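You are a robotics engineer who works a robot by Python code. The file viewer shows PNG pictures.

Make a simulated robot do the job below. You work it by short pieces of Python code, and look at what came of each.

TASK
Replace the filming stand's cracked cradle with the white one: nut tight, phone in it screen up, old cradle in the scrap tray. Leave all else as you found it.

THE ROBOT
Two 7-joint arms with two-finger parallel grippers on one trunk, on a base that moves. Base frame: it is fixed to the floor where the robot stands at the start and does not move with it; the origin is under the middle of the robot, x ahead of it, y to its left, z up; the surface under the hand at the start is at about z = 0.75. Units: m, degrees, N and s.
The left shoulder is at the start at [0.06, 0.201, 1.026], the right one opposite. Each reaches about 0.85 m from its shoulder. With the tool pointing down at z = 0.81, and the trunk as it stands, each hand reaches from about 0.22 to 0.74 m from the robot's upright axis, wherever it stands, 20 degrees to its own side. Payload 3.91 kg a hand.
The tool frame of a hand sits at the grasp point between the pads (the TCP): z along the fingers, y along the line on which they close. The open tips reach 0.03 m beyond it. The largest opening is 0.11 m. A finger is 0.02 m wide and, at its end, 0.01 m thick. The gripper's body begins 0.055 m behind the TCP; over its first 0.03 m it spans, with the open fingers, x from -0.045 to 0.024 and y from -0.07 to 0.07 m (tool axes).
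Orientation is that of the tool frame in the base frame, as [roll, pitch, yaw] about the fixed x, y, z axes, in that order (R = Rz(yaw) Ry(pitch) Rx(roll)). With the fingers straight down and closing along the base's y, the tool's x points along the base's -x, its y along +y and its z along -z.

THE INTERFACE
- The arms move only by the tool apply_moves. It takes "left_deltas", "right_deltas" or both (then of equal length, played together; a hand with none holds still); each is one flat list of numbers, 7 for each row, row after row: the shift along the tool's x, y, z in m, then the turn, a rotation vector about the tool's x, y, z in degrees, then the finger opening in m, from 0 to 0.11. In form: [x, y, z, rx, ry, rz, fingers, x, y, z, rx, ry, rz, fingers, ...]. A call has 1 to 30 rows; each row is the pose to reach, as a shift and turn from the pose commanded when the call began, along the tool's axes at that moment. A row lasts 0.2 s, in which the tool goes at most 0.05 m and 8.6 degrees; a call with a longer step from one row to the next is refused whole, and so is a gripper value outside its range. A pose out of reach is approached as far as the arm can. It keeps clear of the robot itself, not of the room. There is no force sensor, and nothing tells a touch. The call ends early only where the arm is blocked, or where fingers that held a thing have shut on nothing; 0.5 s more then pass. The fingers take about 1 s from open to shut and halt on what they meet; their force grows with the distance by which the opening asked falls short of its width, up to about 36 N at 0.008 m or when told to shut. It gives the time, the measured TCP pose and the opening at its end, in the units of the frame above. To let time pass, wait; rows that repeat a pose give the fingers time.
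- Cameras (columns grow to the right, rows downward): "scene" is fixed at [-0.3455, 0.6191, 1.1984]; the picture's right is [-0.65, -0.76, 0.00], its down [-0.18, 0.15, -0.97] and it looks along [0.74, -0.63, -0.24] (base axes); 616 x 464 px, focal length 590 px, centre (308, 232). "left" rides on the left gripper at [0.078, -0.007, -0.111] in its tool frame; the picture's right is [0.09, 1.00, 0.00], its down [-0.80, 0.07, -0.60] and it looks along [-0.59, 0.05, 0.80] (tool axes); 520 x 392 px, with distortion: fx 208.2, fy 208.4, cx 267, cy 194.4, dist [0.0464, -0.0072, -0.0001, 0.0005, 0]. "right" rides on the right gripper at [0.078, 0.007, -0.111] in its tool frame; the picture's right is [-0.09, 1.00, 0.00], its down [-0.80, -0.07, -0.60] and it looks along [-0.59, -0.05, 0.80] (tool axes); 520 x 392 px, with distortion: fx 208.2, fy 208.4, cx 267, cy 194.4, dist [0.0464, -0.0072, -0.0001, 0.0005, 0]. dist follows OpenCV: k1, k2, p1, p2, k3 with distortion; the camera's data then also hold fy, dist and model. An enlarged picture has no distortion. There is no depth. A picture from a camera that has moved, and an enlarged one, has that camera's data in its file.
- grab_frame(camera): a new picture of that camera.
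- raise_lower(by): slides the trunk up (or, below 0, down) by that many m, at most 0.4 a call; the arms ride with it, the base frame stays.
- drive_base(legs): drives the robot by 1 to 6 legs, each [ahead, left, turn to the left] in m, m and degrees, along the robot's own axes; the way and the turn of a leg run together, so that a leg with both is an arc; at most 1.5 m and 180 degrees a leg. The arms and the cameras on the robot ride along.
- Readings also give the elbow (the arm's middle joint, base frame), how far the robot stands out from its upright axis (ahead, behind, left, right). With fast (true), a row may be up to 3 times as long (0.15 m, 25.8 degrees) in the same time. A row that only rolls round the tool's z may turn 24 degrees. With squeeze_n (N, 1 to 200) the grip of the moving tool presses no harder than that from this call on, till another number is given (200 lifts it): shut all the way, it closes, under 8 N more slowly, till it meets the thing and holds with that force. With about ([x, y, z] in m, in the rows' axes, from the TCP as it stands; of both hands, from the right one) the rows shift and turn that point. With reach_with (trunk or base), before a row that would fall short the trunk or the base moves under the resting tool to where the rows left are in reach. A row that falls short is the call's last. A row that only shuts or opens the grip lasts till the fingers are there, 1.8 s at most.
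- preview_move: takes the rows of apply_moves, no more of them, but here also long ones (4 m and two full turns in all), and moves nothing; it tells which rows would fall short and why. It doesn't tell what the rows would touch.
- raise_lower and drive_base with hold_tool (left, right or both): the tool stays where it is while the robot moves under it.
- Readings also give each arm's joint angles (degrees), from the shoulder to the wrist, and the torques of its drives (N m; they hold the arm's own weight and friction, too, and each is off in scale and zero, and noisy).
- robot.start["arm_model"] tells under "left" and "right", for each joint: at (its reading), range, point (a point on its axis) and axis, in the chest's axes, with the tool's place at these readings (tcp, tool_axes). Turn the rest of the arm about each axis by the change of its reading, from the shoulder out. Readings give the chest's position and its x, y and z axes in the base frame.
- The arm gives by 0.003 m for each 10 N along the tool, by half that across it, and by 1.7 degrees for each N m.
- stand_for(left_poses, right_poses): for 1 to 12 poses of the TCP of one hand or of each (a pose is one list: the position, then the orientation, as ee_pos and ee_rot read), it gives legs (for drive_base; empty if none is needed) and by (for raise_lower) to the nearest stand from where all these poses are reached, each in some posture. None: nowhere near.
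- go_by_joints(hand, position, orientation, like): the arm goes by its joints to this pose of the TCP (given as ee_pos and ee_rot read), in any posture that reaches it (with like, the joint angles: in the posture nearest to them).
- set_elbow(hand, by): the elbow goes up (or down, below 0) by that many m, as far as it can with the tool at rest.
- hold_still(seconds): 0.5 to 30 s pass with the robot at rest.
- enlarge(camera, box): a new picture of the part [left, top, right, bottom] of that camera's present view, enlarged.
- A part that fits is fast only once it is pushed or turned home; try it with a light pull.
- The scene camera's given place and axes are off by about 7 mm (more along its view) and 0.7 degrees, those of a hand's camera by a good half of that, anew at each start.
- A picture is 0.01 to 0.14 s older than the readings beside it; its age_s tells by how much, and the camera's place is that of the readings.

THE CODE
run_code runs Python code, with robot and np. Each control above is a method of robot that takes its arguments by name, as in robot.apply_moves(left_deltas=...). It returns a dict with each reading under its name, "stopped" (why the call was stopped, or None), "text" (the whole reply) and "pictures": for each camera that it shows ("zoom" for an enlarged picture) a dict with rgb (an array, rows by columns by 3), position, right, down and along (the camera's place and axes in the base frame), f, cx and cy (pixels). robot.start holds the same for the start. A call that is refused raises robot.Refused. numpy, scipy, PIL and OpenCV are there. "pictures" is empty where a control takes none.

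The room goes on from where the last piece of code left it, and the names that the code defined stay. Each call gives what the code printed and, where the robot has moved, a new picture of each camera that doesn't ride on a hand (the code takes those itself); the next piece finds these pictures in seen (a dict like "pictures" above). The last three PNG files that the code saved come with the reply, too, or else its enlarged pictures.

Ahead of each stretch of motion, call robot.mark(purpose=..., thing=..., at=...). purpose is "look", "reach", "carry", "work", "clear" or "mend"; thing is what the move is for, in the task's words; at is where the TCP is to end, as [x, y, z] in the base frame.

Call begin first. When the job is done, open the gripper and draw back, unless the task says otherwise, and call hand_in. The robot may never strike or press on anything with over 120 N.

Request:
begin()

```text
The code runs in /workdir/runs/start0.
clock: 0.0
left_ee_pos: [0.3755, -0.045, 1.1582]
left_ee_rot: [179.9, -0.2, -180.0]
left_gripper_width: 0.1099
left_joint angles: [-46.9, 28.5, 1.4, 73.3, -13.9, 93.3, 49.2]
left_joint torques: [-3.27, -9.46, 1.37, -6.51, 0.03, 0.0, -0.05]
left_elbow: [0.1715, 0.1906, 1.3467]
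right_ee_pos: [0.2867, -0.4267, 1.2483]
right_ee_rot: [179.9, -0.1, -179.9]
right_gripper_width: 0.1099
right_joint angles: [27.1, -7.4, 8.9, 69.8, -19.0, 110.0, -25.9]
right_joint torques: [-1.18, -6.05, 1.1, -5.74, 0.17, -0.01, -0.06]
right_elbow: [0.0236, -0.2968, 1.3466]
trunk travel left (down, up): [-0.47, 0.12]
robot x, y, heading: [-0.0001, -0.0005, -0.2]
stands out: [0.428, 0.287, 0.298, 0.497]
chest position: [0.0015, -0.0003, 1.0258]
chest axes: [[1.0, 0.0, -0.0011], [0.0, 1.0, 0.001], [0.0011, -0.001, 1.0]]
at 0 s; pictures: scene
```

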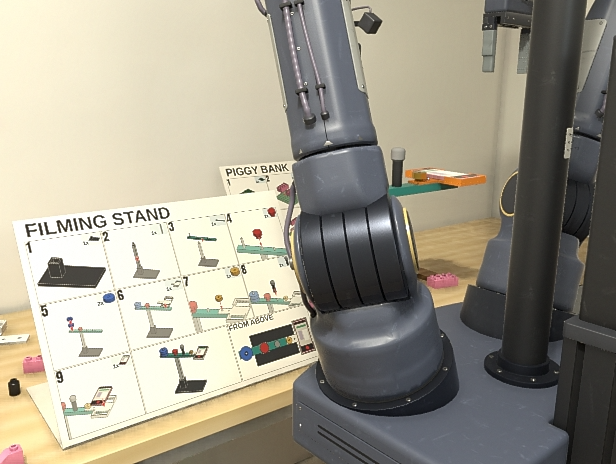

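```python
from PIL import Image
import cv2
def save(p,name,scale=1):
    im=Image.fromarray(p['rgb'])
    if scale!=1: im=im.resize((int(im.width*scale),int(im.height*scale)),Image.LANCZOS)
    im.save(name)
L=robot.grab_frame(camera='left'); R=robot.grab_frame(camera='right')
print(L['text']); print(L.keys()); print({k:v for k,v in L['pictures']['left'].items() if k!='rgb'})
save(L['pictures']['left'],'l.png',2); save(R['pictures']['right'],'r.png',2)
z=robot.enlarge(camera='scene',box=[0,190,330,450]); save(z['pictures']['zoom'],'z.png')
print(z['pictures']['zoom']['rgb'].shape)
print(robot.start['arm_model'])
```

```text
taken
dict_keys(['stopped', 'text', 'taken', 'pictures'])
{'position': array([ 0.2974, -0.053 ,  1.2692]), 'right': array([-0.09  ,  0.9959, -0.0014]), 'down': array([0.8013, 0.0732, 0.5939]), 'along': array([ 0.5916,  0.0524, -0.8045]), 'f': 208.2, 'cx': 267.0, 'cy': 194.4, 'fy': 208.4, 'dist': array([ 0.0464, -0.0072, -0.0001,  0.0005,  0.    ]), 'model': 'radial', 'age_s': 0.041}
(464, 616, 3)
{'left': {'at': [-46.92, 28.54, 1.35, 73.26, -13.89, 93.35, 49.23], 'range': [[-129.0, 129.0], [-84.0, 118.0], [-147.0, 147.0], [2.0, 152.0], [-164.0, 164.0], [-115.0, 115.0], [-172.0, 172.0]], 'point': [[0.059, 0.1471, -0.151], [0.0589, 0.2024, 0.0001], [0.0919, 0.1998, 0.0959], [0.1688, 0.1937, 0.3196], [0.2339, 0.1182, 0.3256], [0.3722, -0.0421, 0.3383], [0.3723, -0.0422, 0.2683]], 'axis': [[-0.001, 0.3438, 0.9391], [0.7307, 0.6413, -0.234], [-0.3252, 0.0256, -0.9453], [0.7447, 0.6231, -0.2393], [-0.6518, 0.756, -0.0599], [0.7574, 0.653, 0.0002], [-0.0012, 0.001, 1.0]], 'slides': [False, False, False, False, False, False, False], 'tcp': [0.3724, -0.0424, 0.1333], 'tool_axes': [[-1.0, 0.0, -0.0012], [0.0, 1.0, -0.001], [0.0012, -0.001, -1.0]]}, 'right': {'at':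 [27.1, -7.35, 8.92, 69.76, -19.04, 109.96, -25.93], 'range': [[-129.0, 129.0], [-84.0, 118.0], [-147.0, 147.0], [2.0, 152.0], [-164.0, 164.0], [-115.0, 115.0], [-172.0, 172.0]], 'point': [[0.059, -0.1454, -0.1508], [0.0589, -0.2004, 0.0005], [0.0472, -0.2293, 0.097], [0.02, -0.2965, 0.3222], [0.1044, -0.3376, 0.3564], [0.2836, -0.4247, 0.4291], [0.2837, -0.4248, 0.3591]], 'axis': [[0.001, 0.342, -0.9397], [0.4553, 0.8365, 0.3049], [-0.1149, -0.2844, 0.9518], [0.3129, 0.899, 0.3064], [0.8448, -0.4109, 0.3427], [0.4374, 0.8993, -0.0001], [0.0012, -0.0007, -1.0]], 'slides': [False, False, False, False, False, False, False], 'tcp': [0.2839, -0.4249, 0.2241], 'tool_axes': [[-1.0, 0.0002, -0.0012], [0.0002, 1.0, -0.0007], [0.0012, -0.0007, -1.0]]}}
at 0 s; pictures: l.png, r.png, z.png
```

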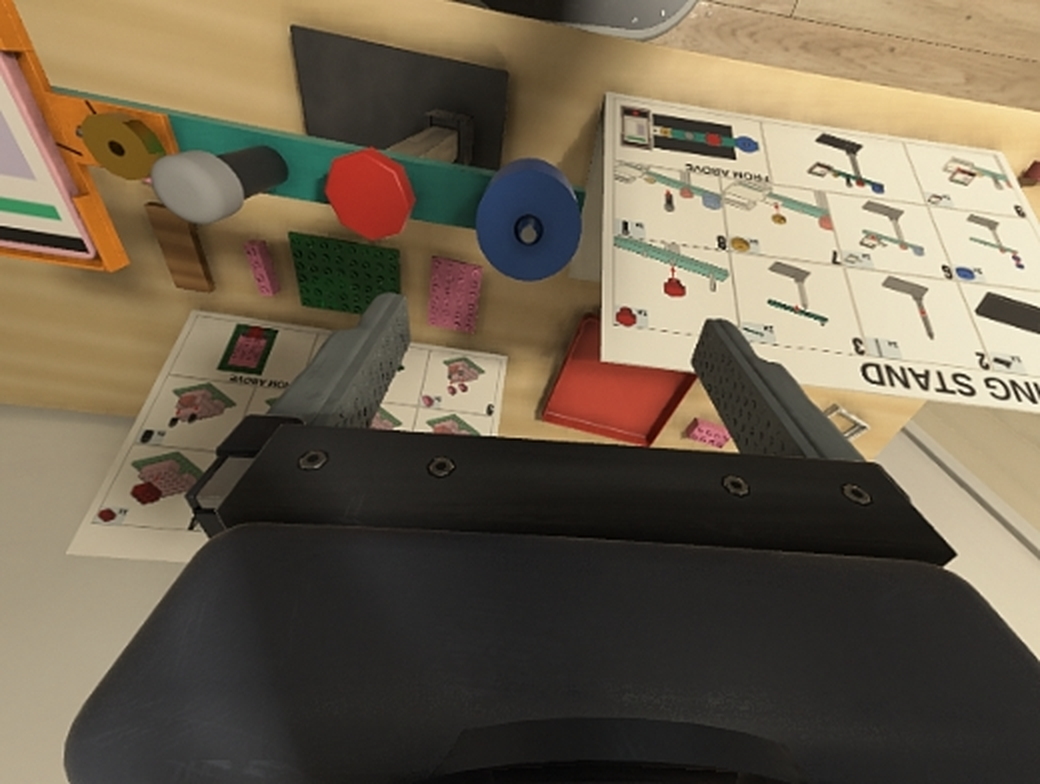

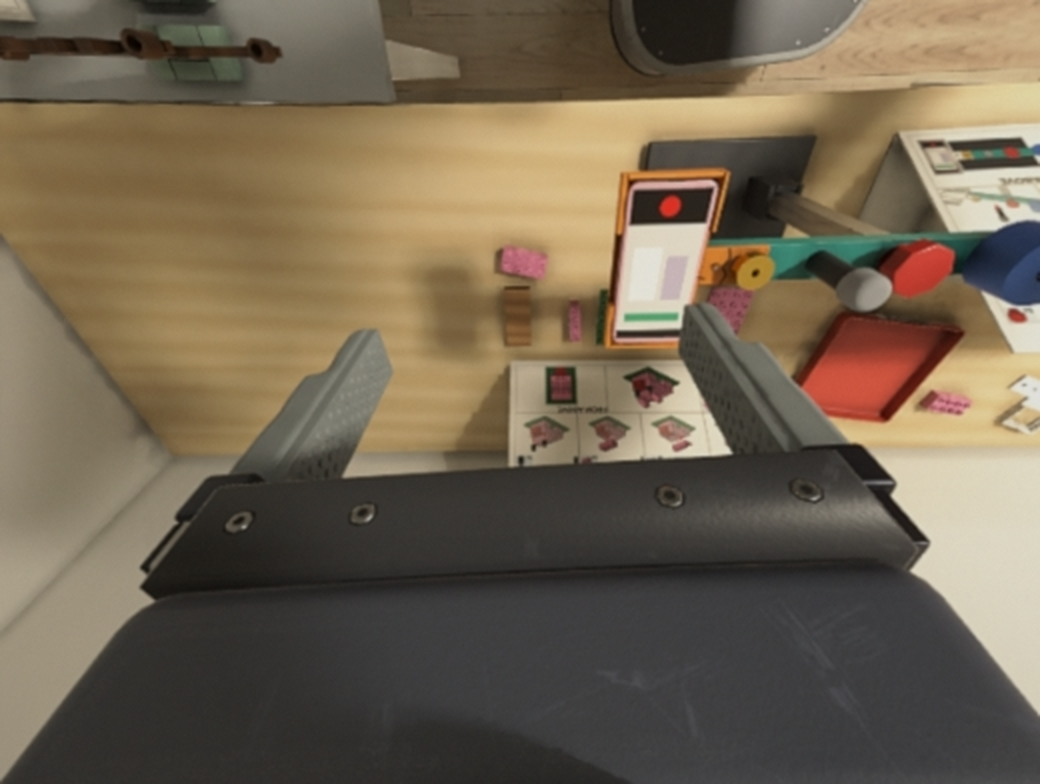

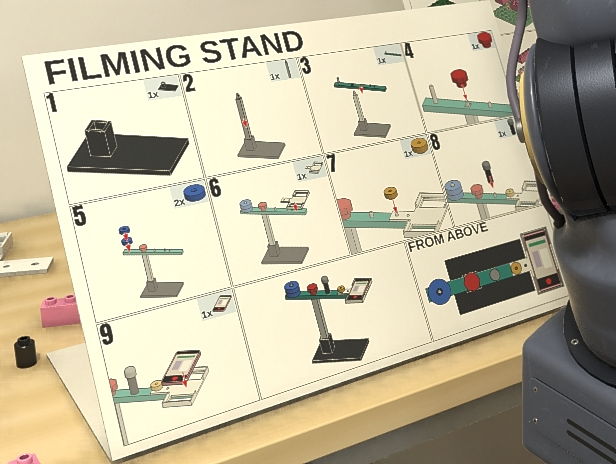

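```python
def zoom(cam,box,name,scale=1.5):
    z=robot.enlarge(camera=cam,box=box); p=z['pictures']['zoom']; save(p,name,scale); return p
zoom('scene',[105,265,205,340],'a.png')
zoom('scene',[180,250,290,332],'b.png')
zoom('scene',[40,350,150,432],'c.png');
```

```text
at 0 s; pictures: a.png, b.png, c.png
```

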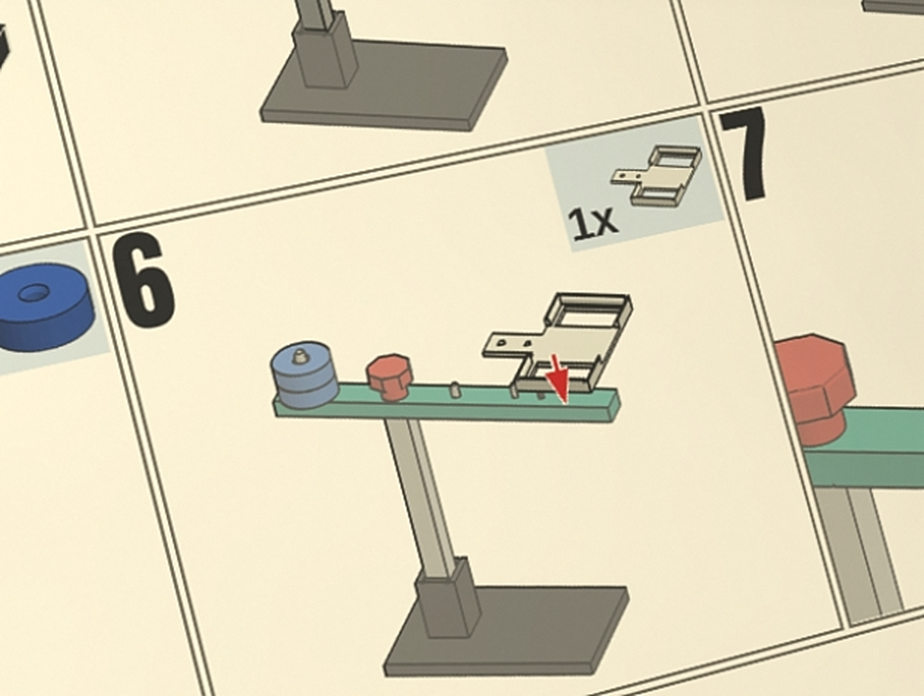

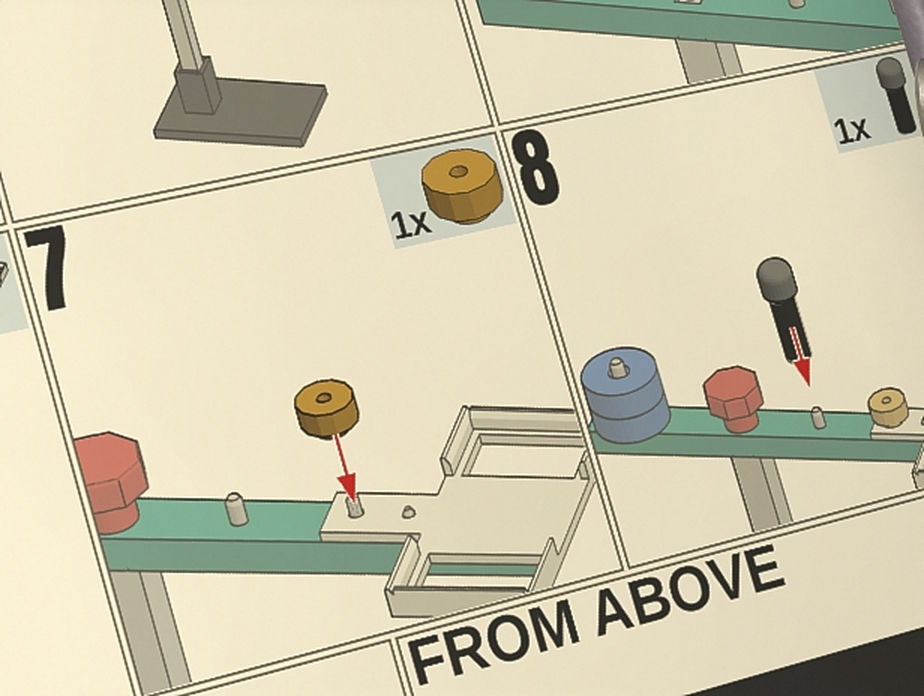

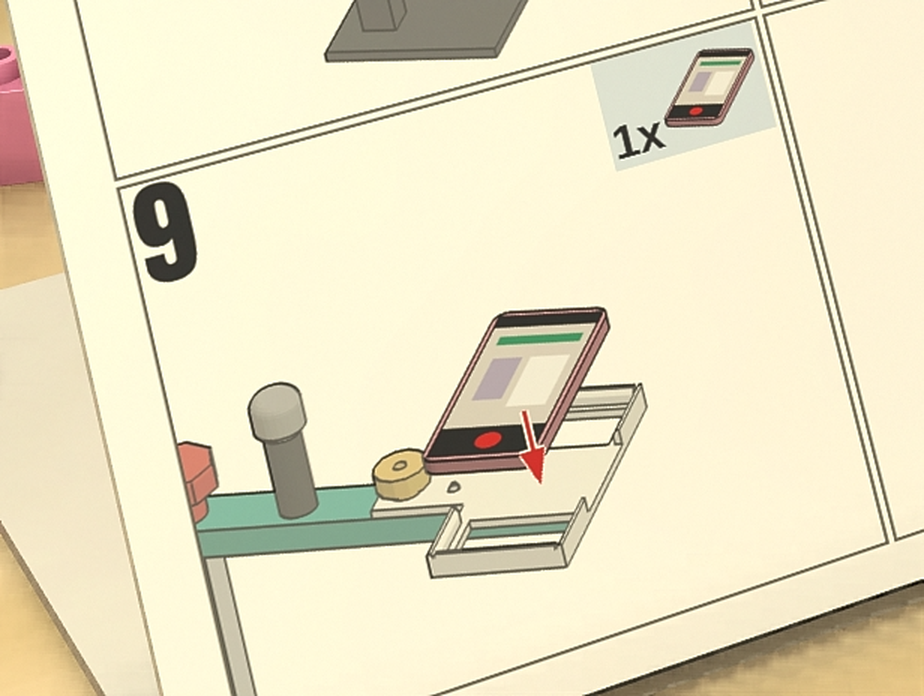

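```python
zoom('scene',[130,325,230,400],'a.png')
zoom('scene',[220,305,320,380],'b.png')
zoom('scene',[380,135,500,225],'c.png');
```

```text
at 0 s; pictures: a.png, b.png, c.png
```

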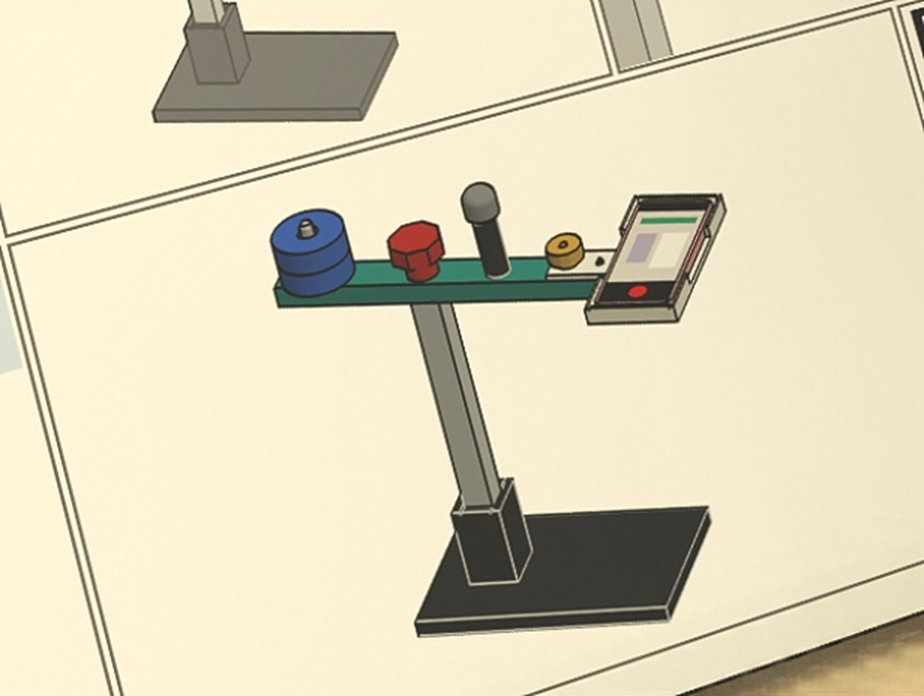

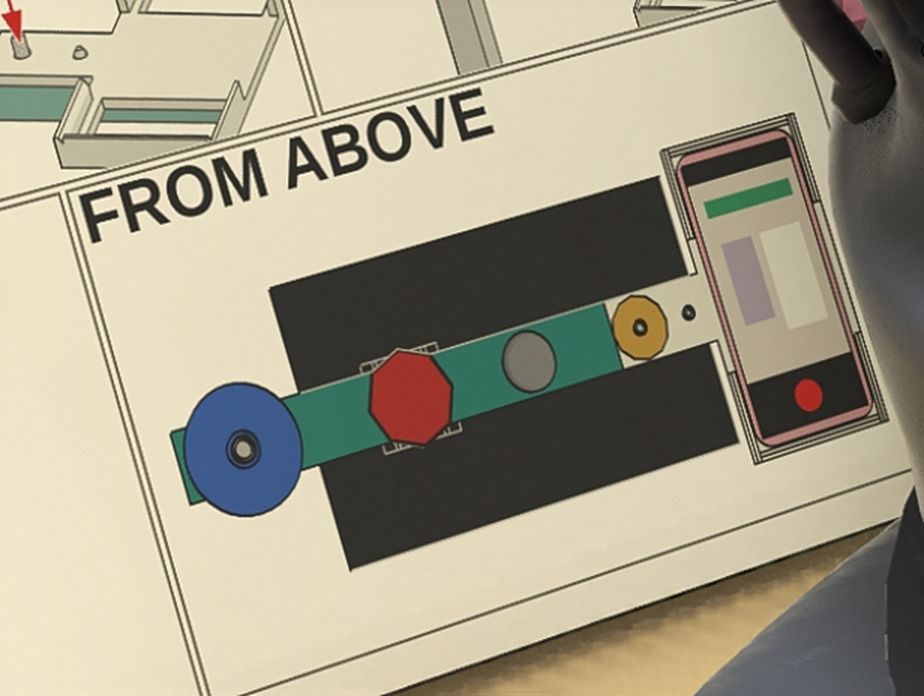

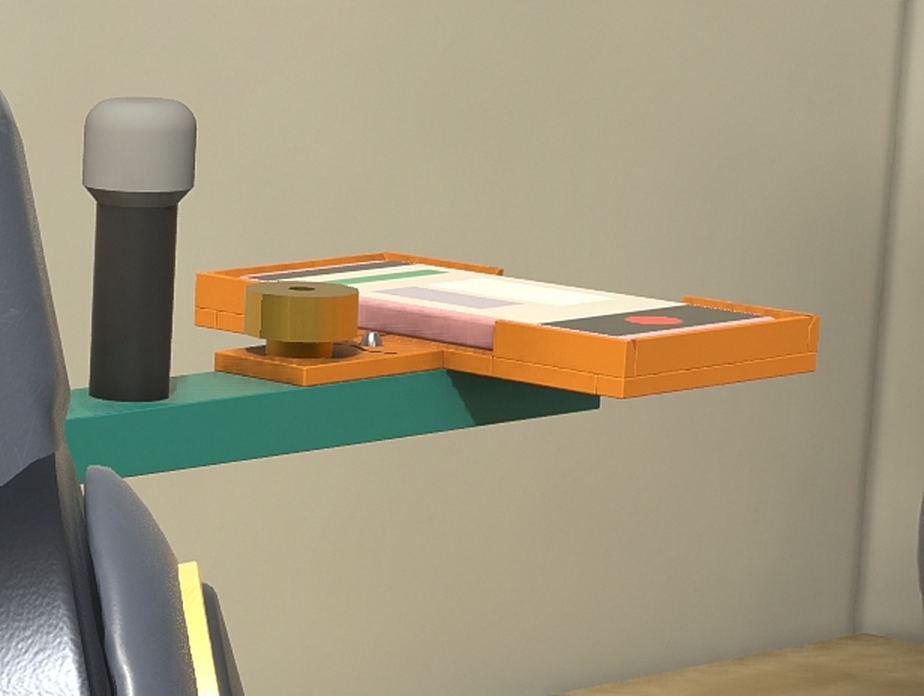

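```python
zoom('scene',[0,295,100,370],'a.png')
zoom('right',[390,140,520,238],'b.png')
zoom('right',[0,0,240,180],'c.png');
```

```text
at 0 s; pictures: a.png, b.png, c.png
```

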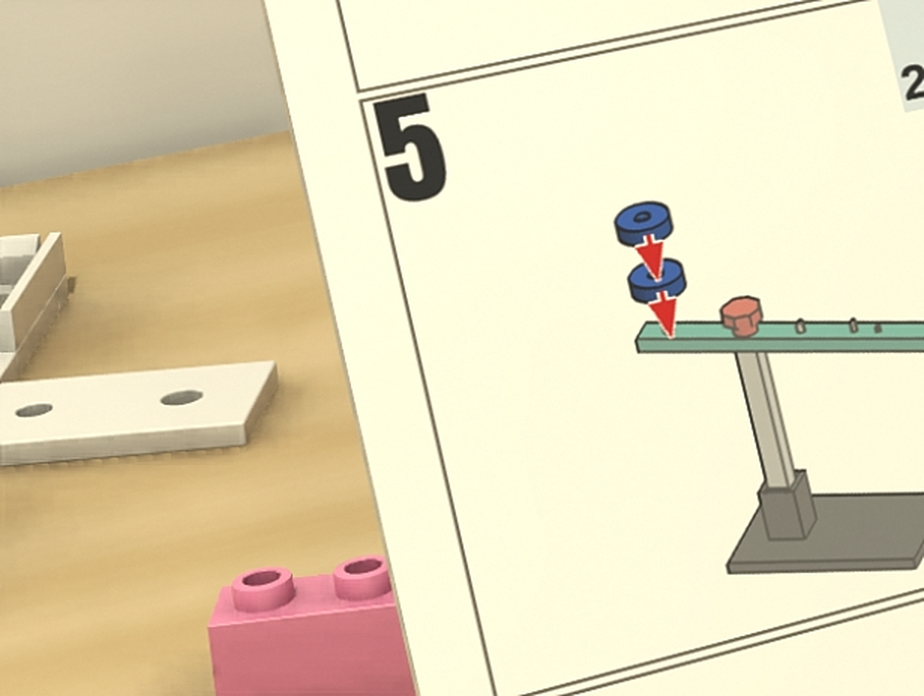

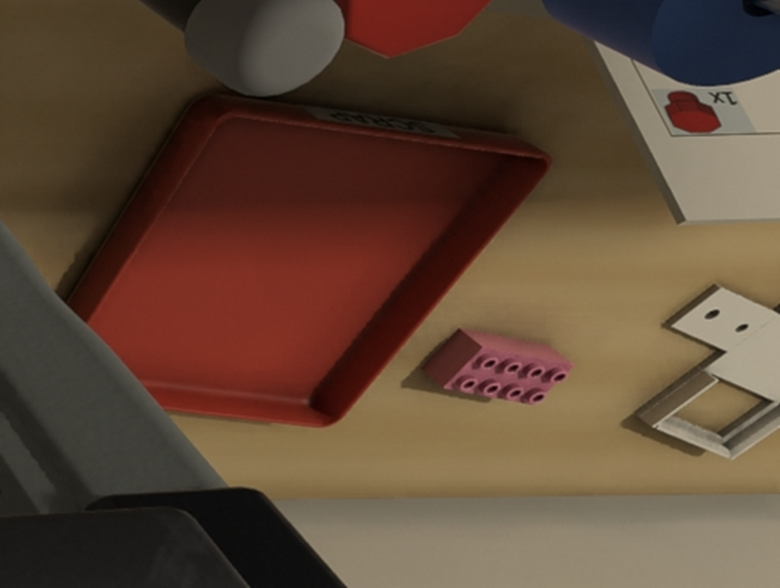

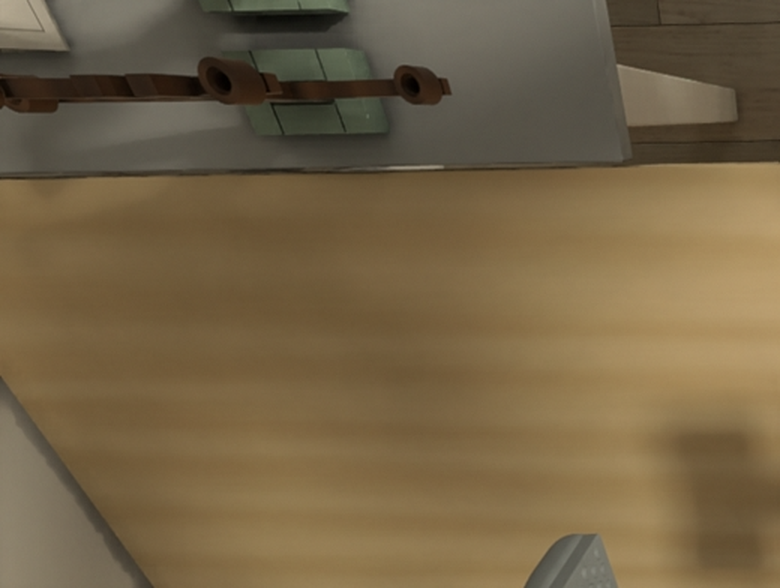

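```python
zoom('left',[260,130,450,272],'a.png')
pR=zoom('right',[285,70,425,175+0],'b.png')
pL=zoom('left',[0,10,160,130],'c.png');
for p in (pR,pL): print({k:v for k,v in p.items() if k!='rgb'},p['rgb'].shape)
```

```text
{'position': array([ 0.2077, -0.4194,  1.3599]), 'right': array([0.088 , 0.9961, 0.0016]), 'down': array([ 0.8011, -0.0716,  0.5942]), 'along': array([ 0.5921, -0.051 , -0.8043]), 'f': 788.3, 'cx': -65.5, 'cy': 463.1, 'age_s': 0.033} (392, 520, 3)
{'position': array([ 0.2974, -0.053 ,  1.2692]), 'right': array([-0.09  ,  0.9959, -0.0014]), 'down': array([0.8013, 0.0732, 0.5939]), 'along': array([ 0.5916,  0.0524, -0.8045]), 'f': 700.3, 'cx': 858.4, 'cy': 596.9, 'age_s': 0.041} (392, 520, 3)
at 0 s; pictures: a.png, b.png, c.png
```

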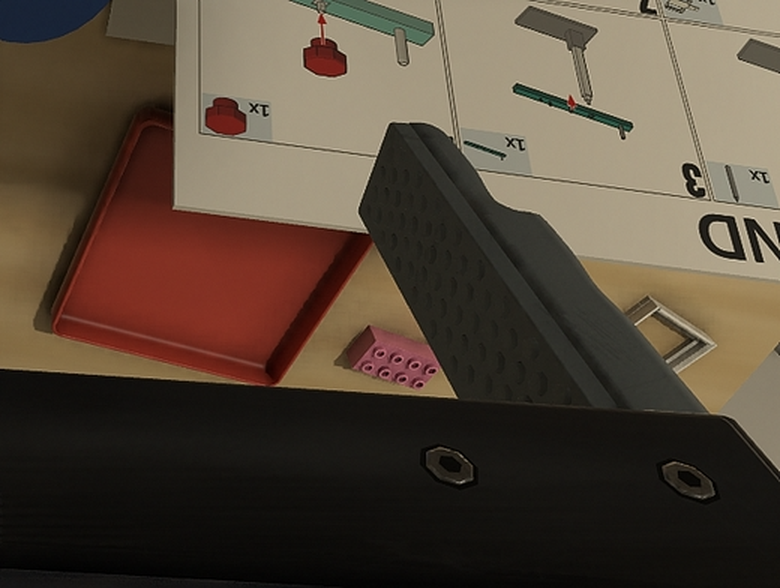

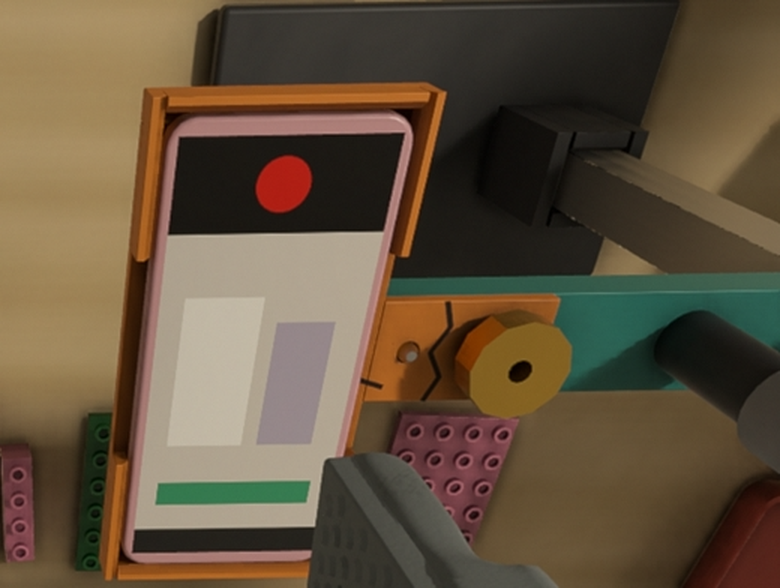

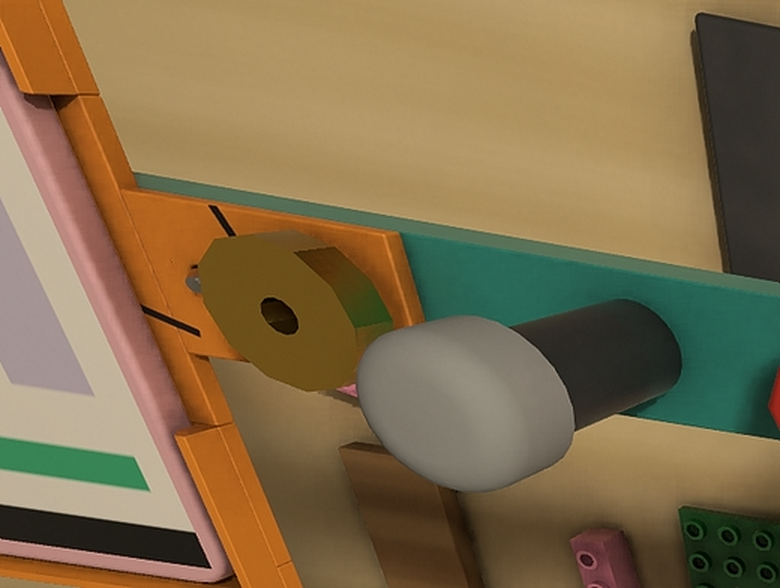

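```python
from scipy.spatial.transform import Rotation as Rot, Slerp
np.set_printoptions(precision=4,suppress=True)
def ray(p,u,v,s=1.5):
    u=u/s; v=v/s
    if p.get('dist') is not None:
        K=np.array([[p['f'],0,p['cx']],[0,p.get('fy',p['f']),p['cy']],[0,0,1]])
        x,y=cv2.undistortPoints(np.array([[[u,v]]],float),K,np.array(p['dist'],float))[0,0]
    else:
        x=(u-p['cx'])/p['f']; y=(v-p['cy'])/p['f']
    d=np.array(p['along'])+x*np.array(p['right'])+y*np.array(p['down'])
    return np.array(p['position']),d/np.linalg.norm(d)
def tri(*rays):
    A=np.zeros((3,3));b=np.zeros(3)
    for o,d in rays:
        M=np.eye(3)-np.outer(d,d);A+=M;b+=M@o
    X=np.linalg.solve(A,b)
    return X,np.array([np.linalg.norm(np.cross(X-o,d)) for o,d in rays])
def onz(r,z):
    o,d=r; return o+d*(z-o[2])/d[2]
def proj(p,X,s=1.5):
    d=np.array(X)-p['position']; z=d@p['along']
    return np.array([p['cx']+p['f']*(d@p['right'])/z,p['cy']+p['f']*(d@p['down'])/z])*s
pS=zoom('scene',[380,135,500,225],'c.png')
print('nut',tri(ray(pS,302,289),ray(pR,520,371),ray(pL,280,315)))
print('nut LR',tri(ray(pR,520,371),ray(pL,280,315)))
print('pin',tri(ray(pS,372,333),ray(pR,411,355),ray(pL,193,283)))
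print('tab near corner',tri(ray(pS,305,368),ray(pR,558,296),ray(pL,399,233)))
print('red dot',tri(ray(pS,653,320),ray(pR,284,184)))
print('cr corner near-left top',tri(ray(pS,627,340),ray(pR,446,91)))
print('cr corner near-right top',tri(ray(pS,820,316),ray(pR,146,89)))
print('cr corner far-right top',tri(ray(pS,388,253),ray(pR,104,578)))
Lp=L['pictures']['left'];Rp=R['pictures']['right']
print('mic top',tri(ray(pS,141,100),ray(pL,440,410),ray(Rp,868,291,2)))
print('mic base',tri(ray(pS,130,395),ray(pL,630,355),ray(pR,695,345)))
print('red knob',tri(ray(Lp,368,194,2),ray(Rp,922,268,2)))
print('base corner',tri(ray(Lp,292,26,2),ray(Rp,648,142,2)),tri(ray(Lp,508,71,2),ray(Rp,816,136,2)))
print('sheet corners',tri(ray(Lp,606,93,2),ray(Rp,899,131,2)),tri(ray(Lp,602,361,2),ray(Rp,1012,351,2)))
print('tray far corner',tri(ray(Lp,652,444,2),ray(Rp,887,421,2)))
for n,uv in dict(t1=(843,313),t2=(964,329),t3=(887,421),t4=(800,380)).items(): print(n,onz(ray(Rp,*uv,2),0.775))
for n,uv in dict(edge1=(500,101),edge2=(1000,87),far=(400,452),pink=(524,262),brown=(517,315),wc=(1025,385),wc2=(1025,432),side=(393,102),side2=(378,0)).items(): print(n,onz(ray(Rp,*uv,2),0.75))
```

```text
nut (array([ 0.3485, -0.2509,  1.0388]), array([0.0066, 0.0053, 0.0051]))
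nut LR (array([ 0.3487, -0.2526,  1.0307]), array([0.0017, 0.0017]))
pin (array([ 0.3467, -0.277 ,  1.0258]), array([0.0068, 0.0054, 0.0052]))
tab near corner (array([ 0.3343, -0.2353,  1.022 ]), array([0.0073, 0.0063, 0.006 ]))
red dot (array([ 0.2967, -0.3236,  1.034 ]), array([0.0051, 0.0051]))
cr corner near-left top (array([ 0.2777, -0.2859,  1.035 ]), array([0.005, 0.005]))
cr corner near-right top (array([ 0.272 , -0.3598,  1.0345]), array([0.0064, 0.0064]))
cr corner far-right top (array([ 0.4128, -0.3687,  1.0339]), array([0.0054, 0.0054]))
mic top (array([ 0.3509, -0.193 ,  1.0854]), array([0.009 , 0.0055, 0.0074]))
mic base (array([ 0.3527, -0.1929,  1.0203]), array([0.0048, 0.0035, 0.0042]))
red knob (array([ 0.3543, -0.1331,  1.0387]), array([0.0016, 0.0016]))
base corner (array([ 0.2867, -0.2812,  0.7457]), array([0.0011, 0.0011])) (array([ 0.2998, -0.0797,  0.7532]), array([0.0023, 0.0023]))
sheet corners (array([0.3072, 0.0193, 0.7488]), array([0.0013, 0.0013])) (array([0.4616, 0.0122, 1.0073]), array([0.0015, 0.0015]))
tray far corner (array([0.7866, 0.1946, 0.7473]), array([0.0048, 0.0048]))
t1 [0.5383 0.0203 0.775 ]
t2 [0.5839 0.2069 0.775 ]
t3 [0.7667 0.1697 0.775 ]
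t4 [ 0.66   -0.0067  0.775 ]
edge1 [ 0.2293 -0.4611  0.75  ]
edge2 [0.2765 0.1111 0.75  ]
far [ 0.7917 -0.7441  0.75  ]
pink [ 0.4229 -0.4523  0.75  ]
brown [ 0.5074 -0.4724  0.75  ]
wc [0.7244 0.3883 0.75  ]
wc2 [0.8394 0.4512 0.75  ]
side [ 0.2201 -0.5879  0.75  ]
side2 [ 0.1347 -0.5774  0.75  ]
at 0 s; pictures: c.png
```

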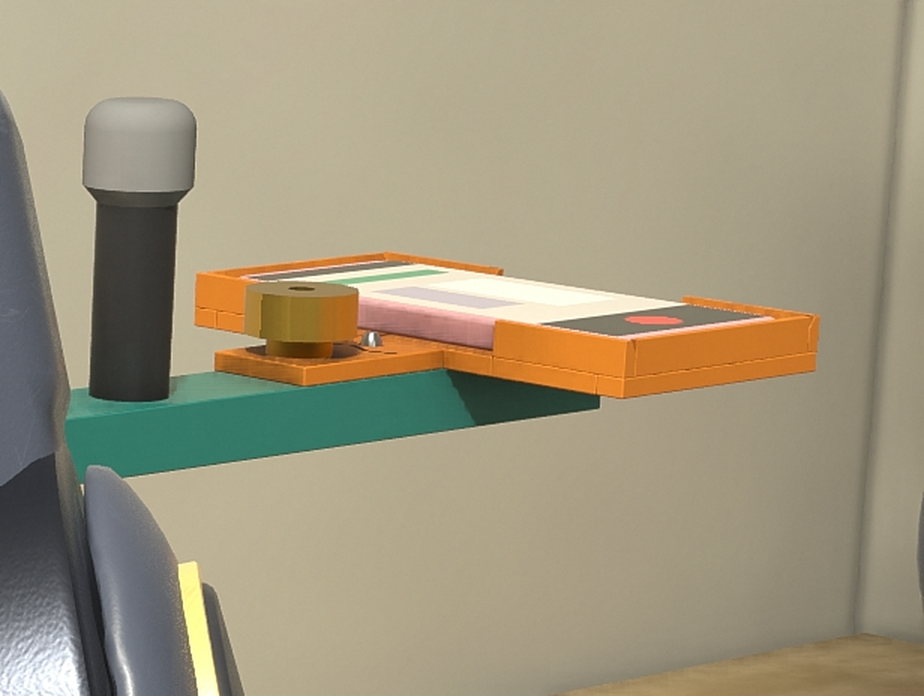

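```python
Sp=robot.start['pictures']['scene']
pW=zoom('scene',[0,295,100,370],'a.png')
pT=zoom('right',[390,140,520,238],'b.png')
pT2=zoom('left',[260,130,450,272],'c.png')
print('hole1',tri(ray(pW,181,398),ray(pT,712,314)),onz(ray(pW,181,398),0.755),onz(ray(pT,712,314),0.755))
print('hole2',tri(ray(pW,34,410),ray(pT,741,327)),onz(ray(pW,34,410),0.755),onz(ray(pT,741,327),0.755))
print('corner',tri(ray(pT2,716,344),ray(pT,732,459)),onz(ray(pT2,716,344),0.767),onz(ray(pT2,649,296),0.767),onz(ray(pT,732,459),0.767),onz(ray(pT,655,428),0.767))
print('pink',tri(ray(pT2,398,368),ray(pT,512,381)))
print('tray',tri(ray(pT2,275,386),ray(pT,333,426)),tri(ray(pT2,140,110),ray(pT,205,96)),onz(ray(pT2,53,333),0.775),onz(ray(pT,551,157),0.775))
print('sheet BL',onz(ray(Sp,62,449,1),0.75),'TL',onz(ray(Sp,12,221,1),1.012))
print('edge',onz(ray(Sp,100,462,1),0.75),onz(ray(Sp,290,395,1),0.75))
print('black',onz(ray(Sp,14,394,1),0.75),'pink',onz(ray(Sp,33,373,1),0.75),onz(ray(Sp,10,464,1),0.76))
print('table left edge',onz(ray(Lp,922,400,2),0.75),onz(ray(Lp,876,458,2),0.75), 'near edge',onz(ray(Lp,1035,110,2),0.75),onz(ray(Lp,470,0,2),0.75))
print('piggy sheet',tri(ray(Lp,192,311,2),ray(Rp,510,361,2)),onz(ray(Lp,507,355,2),0.75),onz(ray(Lp,67,552,2),1.0))
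zoom('scene',[465,0,565,85],'a.png')
zoom('left',[120,130,260,235],'b.png')
zoom('left',[380,0,520,110],'c.png');
```

```text
hole1 (array([0.7177, 0.3753, 0.7643]), array([0.0056, 0.0056])) [0.7548 0.3695 0.755 ] [0.7193 0.3794 0.755 ]
hole2 (array([0.7294, 0.3982, 0.7643]), array([0.0058, 0.0058])) [0.7674 0.393  0.755 ] [0.7309 0.402  0.755 ]
corner (array([0.6592, 0.3322, 0.8788]), array([0.0743, 0.0743])) [0.6929 0.5086 0.767 ] [0.6525 0.4333 0.767 ] [0.8294 0.4413 0.767 ] [0.7979 0.3786 0.767 ]
pink (array([0.7552, 0.2822, 0.756 ]), array([0.0043, 0.0043]))
tray (array([0.7841, 0.1886, 0.7553]), array([0.0039, 0.0039])) (array([0.5487, 0.0382, 0.7482]), array([0.0019, 0.0019])) [ 0.7215 -0.0017  0.775 ] [0.588  0.2106 0.775 ]
sheet BL [0.3646 0.425  0.75  ] TL [0.5588 0.4047 1.012 ]
edge [0.3067 0.3986 0.75  ] [0.2817 0.1184 0.75  ]
black [0.5539 0.4323 0.75  ] pink [0.6062 0.39   0.75  ] [0.3584 0.487  0.76  ]
table left edge [0.6465 0.5721 0.75  ] [0.7723 0.5756 0.75  ] near edge [0.2901 0.4467 0.75  ] [ 0.2517 -0.1158  0.75  ]
piggy sheet (array([ 0.6007, -0.4958,  0.737 ]), array([0.0007, 0.0007])) [ 0.6217 -0.064   0.75  ] [ 0.7553 -0.5109  1.    ]
at 0 s; pictures: a.png, b.png, c.png
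```

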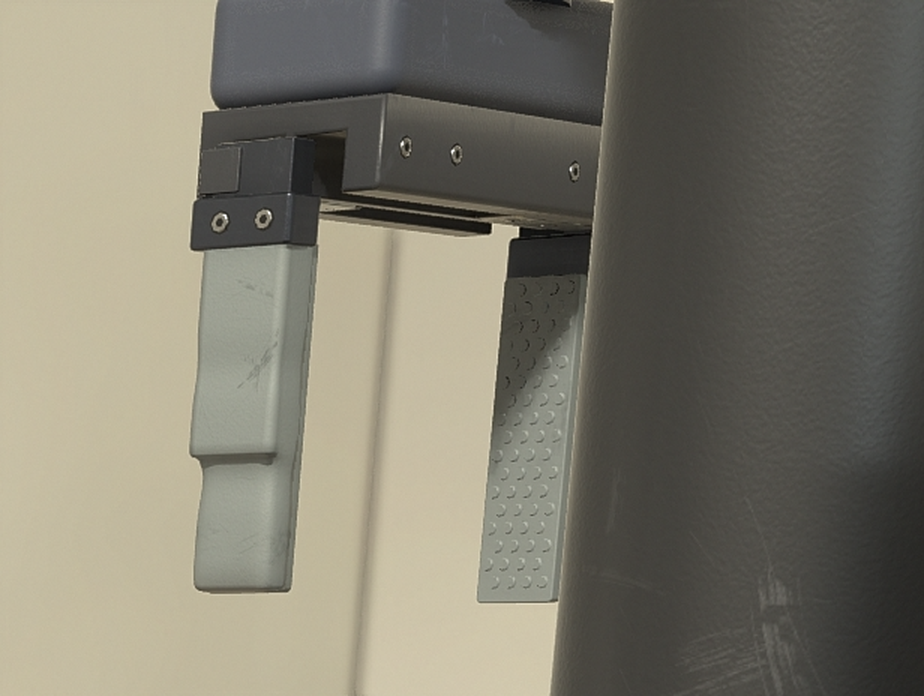

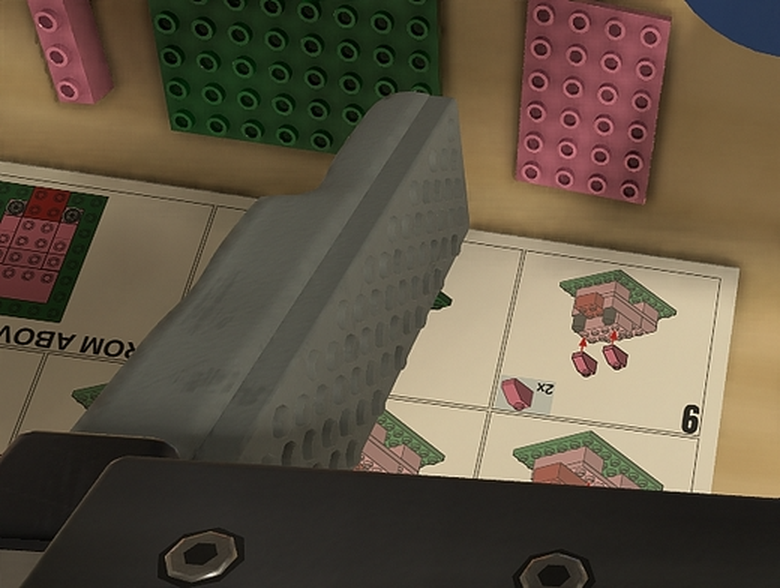

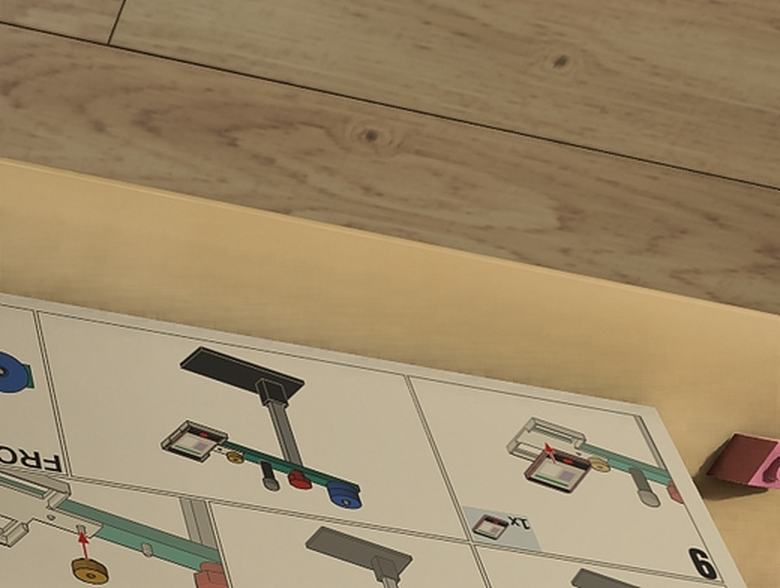

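```python
ST=dict(robot.start)
def upd(r):
    for k,v in r.items():
        if k not in('pictures','text'): ST[k]=v
    if r.get('stopped'): print('STOPPED:',r['stopped'])
    return r
def pose(h): return np.array(ST[h+'_ee_pos'],float),Rot.from_euler('xyz',ST[h+'_ee_rot'],degrees=True)
def down(yaw): return Rot.from_euler('z',yaw,degrees=True)*Rot.from_euler('xyz',[180,0,180],degrees=True)
def show(h): print(h,ST[h+'_ee_pos'],ST[h+'_ee_rot'],'w',ST[h+'_gripper_width'],'q',ST[h+'_joint angles'],'tau',ST[h+'_joint torques'],'elb',ST[h+'_elbow'],'chest',ST['chest position'],'t',ST['clock'])
print(list(ST.keys()))
def plan(h,wps,w=None,v=0.035,vr=7.0,rad=0.04,wspan=(0,1),start=None,nmin=2,w0=None,n=None):
    """wps: list of (pos,Rot or None). Rounded corners, eased timing. Returns absolute rows."""
    p0,R0=start if start else pose(h)
    P=[p0];Rs=[R0]
    for p,Rr in wps: P.append(np.array(p,float));Rs.append(Rr if Rr is not None else Rs[-1])
    T=[0]
    for i in range(len(P)-1):
        T.append(T[-1]+max(np.linalg.norm(P[i+1]-P[i])/v,np.degrees((Rs[i].inv()*Rs[i+1]).magnitude())/vr,1e-3))
    T=np.array(T);P=np.array(P);sl=Slerp(T,Rot.concatenate(Rs))
    lin=lambda t:np.array([np.interp(t,T,P[:,k]) for k in range(3)])
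    def at(t):
        for i in range(1,len(T)-1):
            b=min(rad/v,0.45*(T[i]-T[i-1]),0.45*(T[i+1]-T[i]))
            if abs(t-T[i])<b:
                u=(t-T[i]+b)/(2*b); return (1-u)**2*lin(T[i]-b)+2*u*(1-u)*P[i]+u*u*lin(T[i]+b)
        return lin(t)
    if n is None: n=max(nmin,int(np.ceil(T[-1]+1.5)))
    sp=np.ones(n)
    if n>=5: sp[0]=sp[-1]=0.4; sp[1]=sp[-2]=0.85
    elif n>=3: sp[0]=sp[-1]=0.55
    ts=np.clip(np.cumsum(sp)/sp.sum()*T[-1],0,T[-1])
    w0=GW[h] if w0 is None else w0
    w=w0 if w is None else w
    return [(at(t),sl(t),w0+(w-w0)*np.clip(((i+1)/n-wspan[0])/(wspan[1]-wspan[0]),0,1)) for i,t in enumerate(ts)]
GW={'left':0.11,'right':0.11}
def rel(h,rows,ref=None):
    p0,R0=ref if ref else pose(h); out=[]
    for p,Rr,w in rows: out+=list(R0.inv().apply(p-p0))+list((R0.inv()*Rr).as_rotvec(degrees=True))+[float(np.clip(w,0,0.11))]
    return [float(x) for x in out]
def run(h,rows,**kw):
    ref=None
    for i in range(0,len(rows),30):
        c=rows[i:i+30]
        r=upd(robot.apply_moves(**{h+'_deltas':rel(h,c,ref)},**kw)); GW[h]=c[-1][2]; ref=c[-1][:2]
        if r['stopped']: print(r['text']); break
    return r
def go(h,wps,kw={},**k): return run(h,plan(h,wps,**k),**kw)
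def prev(h,rows): print(robot.preview_move(**{h+'_deltas':rel(h,rows[:30])})['text'])
def zoom(cam,box,name=None,scale=1.5):
    p=robot.enlarge(camera=cam,box=[int(round(b)) for b in box])['pictures']['zoom']
    if name: save(p,name,scale)
    p['cam']=cam
    if cam!='scene': p['tool']=pose(cam); p['w']=ST[cam+'_gripper_width']
    return p
for p,c in((pR,'right'),(pT,'right'),(Rp,'right'),(pL,'left'),(pT2,'left'),(Lp,'left')): p['cam']=c;p['tool']=pose(c);p['w']=0.1099
pS['cam']='scene';pW['cam']='scene'
fR1=zoom('right',[150,150,236,215],'a.png',2)
fR2=zoom('right',[310,140,396,205],'b.png',2)
p0,R0=pose('right')
for f,s in((fR1,-1),(fR2,1)):
    print([proj(f,p0+R0.apply([x,s*0.055,0.03]),2) for x in(0.01,-0.01)])
print(R0.inv().apply(fR1['position']-p0),R0.inv().apply([fR1['right'],fR1['down'],fR1['along']]))
```

```text
['stopped', 'text', 'clock', 'left_ee_pos', 'left_ee_rot', 'left_gripper_width', 'left_joint angles', 'left_joint torques', 'left_elbow', 'right_ee_pos', 'right_ee_rot', 'right_gripper_width', 'right_joint angles', 'right_joint torques', 'right_elbow', 'trunk travel left (down, up)', 'robot x, y, heading', 'stands out', 'chest position', 'chest axes', 'pictures', 'arm_model']
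[array([509.6901, 145.2397]), array([598.8465, 409.6073])]
[array([377.4583, 118.4521]), array([340.9783, 403.5659])]
[ 0.0792  0.0076 -0.1114] [[-0.0897  0.9959 -0.    ]
 [-0.7999 -0.072  -0.5957]
 [-0.5934 -0.0534  0.8032]]
at 0 s; pictures: a.png, b.png
```

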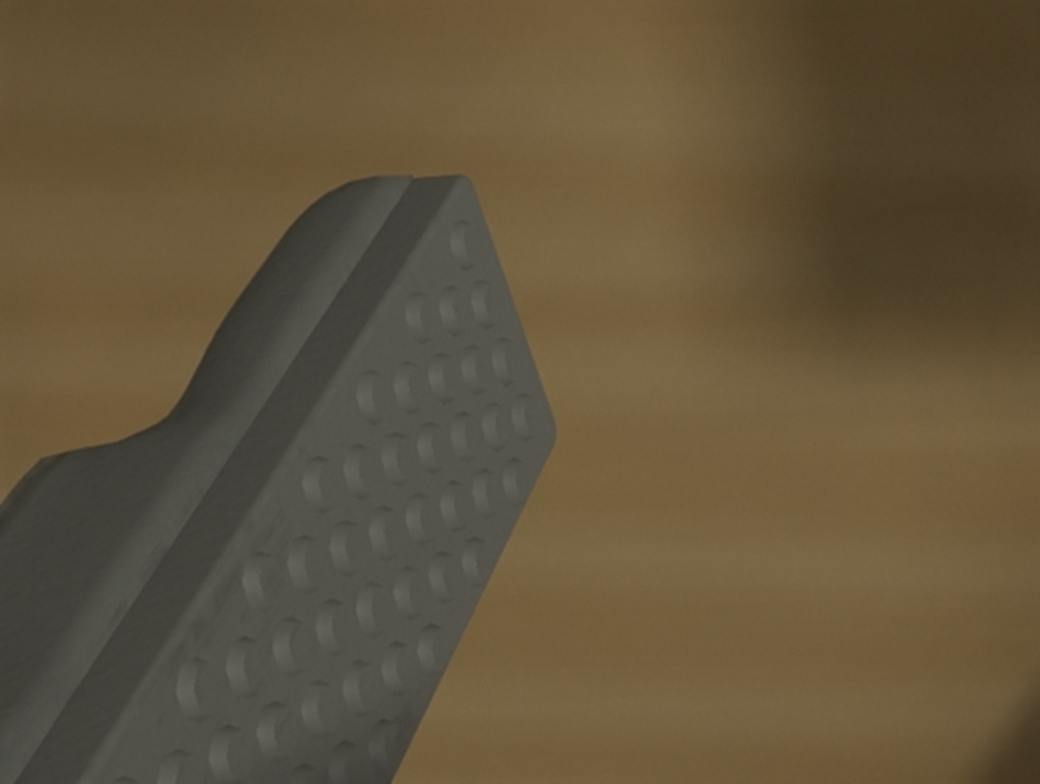

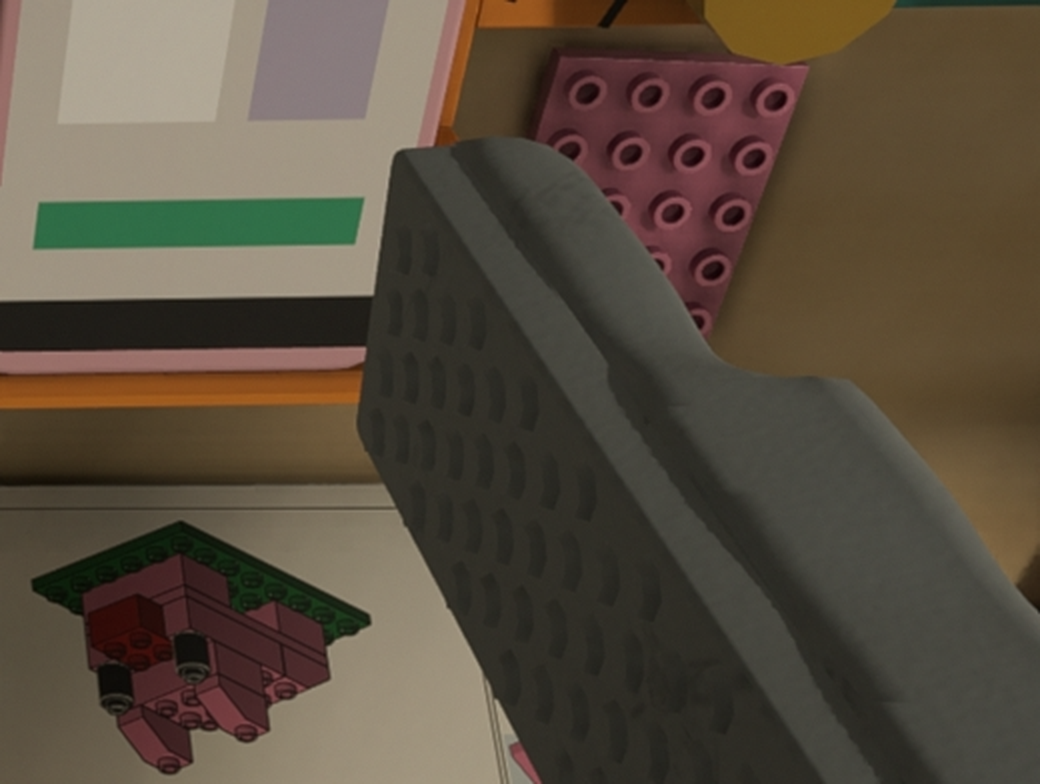

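```python
import time
def mosaic(cam,name=None,F=700.,box=(0,0,520,250),step=(130,98),ov=10):
    tiles=[]
    xs=np.linspace(box[0],box[2]-step[0],max(1,int(np.ceil((box[2]-box[0]-ov)/(step[0]-ov)))))
    ys=np.linspace(box[1],box[3]-step[1],max(1,int(np.ceil((box[3]-box[1]-ov)/(step[1]-ov)))))
    k=F/208.2; W=int((box[2]-box[0])*k);H=int((box[3]-box[1])*k);cx=(267-box[0])*k;cy=(194.4-box[1])*k
    acc=np.zeros((H,W,3),np.float32);wt=np.zeros((H,W),np.float32)
    for y in ys:
        for x in xs:
            t=zoom(cam,[x,y,x+step[0],y+step[1]]); a=F/t['f']
            # continuous coords: pixel centre = index+0.5
            M=np.array([[a,0,(0.5-t['cx'])*a+cx-0.5],[0,a,(0.5-t['cy'])*a+cy-0.5]])
            h_,w_=t['rgb'].shape[:2]
            ww=np.minimum.outer(np.minimum(np.arange(h_)+1,h_-np.arange(h_)),np.minimum(np.arange(w_)+1,w_-np.arange(w_))).clip(0,20).astype(np.float32)
            acc+=cv2.warpAffine(t['rgb'].astype(np.float32)*ww[...,None],M,(W,H),flags=cv2.INTER_LINEAR);wt+=cv2.warpAffine(ww,M,(W,H))
    p=dict(t);p.update(rgb=(acc/np.maximum(wt,1e-3)[...,None]).clip(0,255).astype(np.uint8),f=F,cx=cx,cy=cy)
    if name: save(p,name)
    return p
t0=time.time()
mR0=mosaic('right'); mL0=mosaic('left','b.png'); print(time.time()-t0)
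robot.mark(purpose='reach',thing='phone',at=[0.344,-0.326,1.052])
go('right',[([0.340,-0.333,1.16],down(-3.5)),([0.344,-0.326,1.105],None)],w=0.082); show('right')
mR1=mosaic('right','a.png')
def camintool(p): p0,R0=p['tool']; return R0.inv().apply(p['position']-p0)
print(camintool(mR1))
```

```text
14.176270246505737
right [0.3431, -0.327, 1.1068] [179.9, -0.2, 176.6] w 0.0816 q [22.0, -5.0, 16.6, 99.2, -18.7, 83.9, -0.3] tau [-1.8, -6.44, 1.28, -6.19, 0.21, 0.03, -0.05] elb [0.0337, -0.3037, 1.3445] chest [0.0016, -0.0001, 1.0258] t 2.6
[ 0.0777  0.0079 -0.1118]
at 3 s; pictures: scene, b.png, a.png
```

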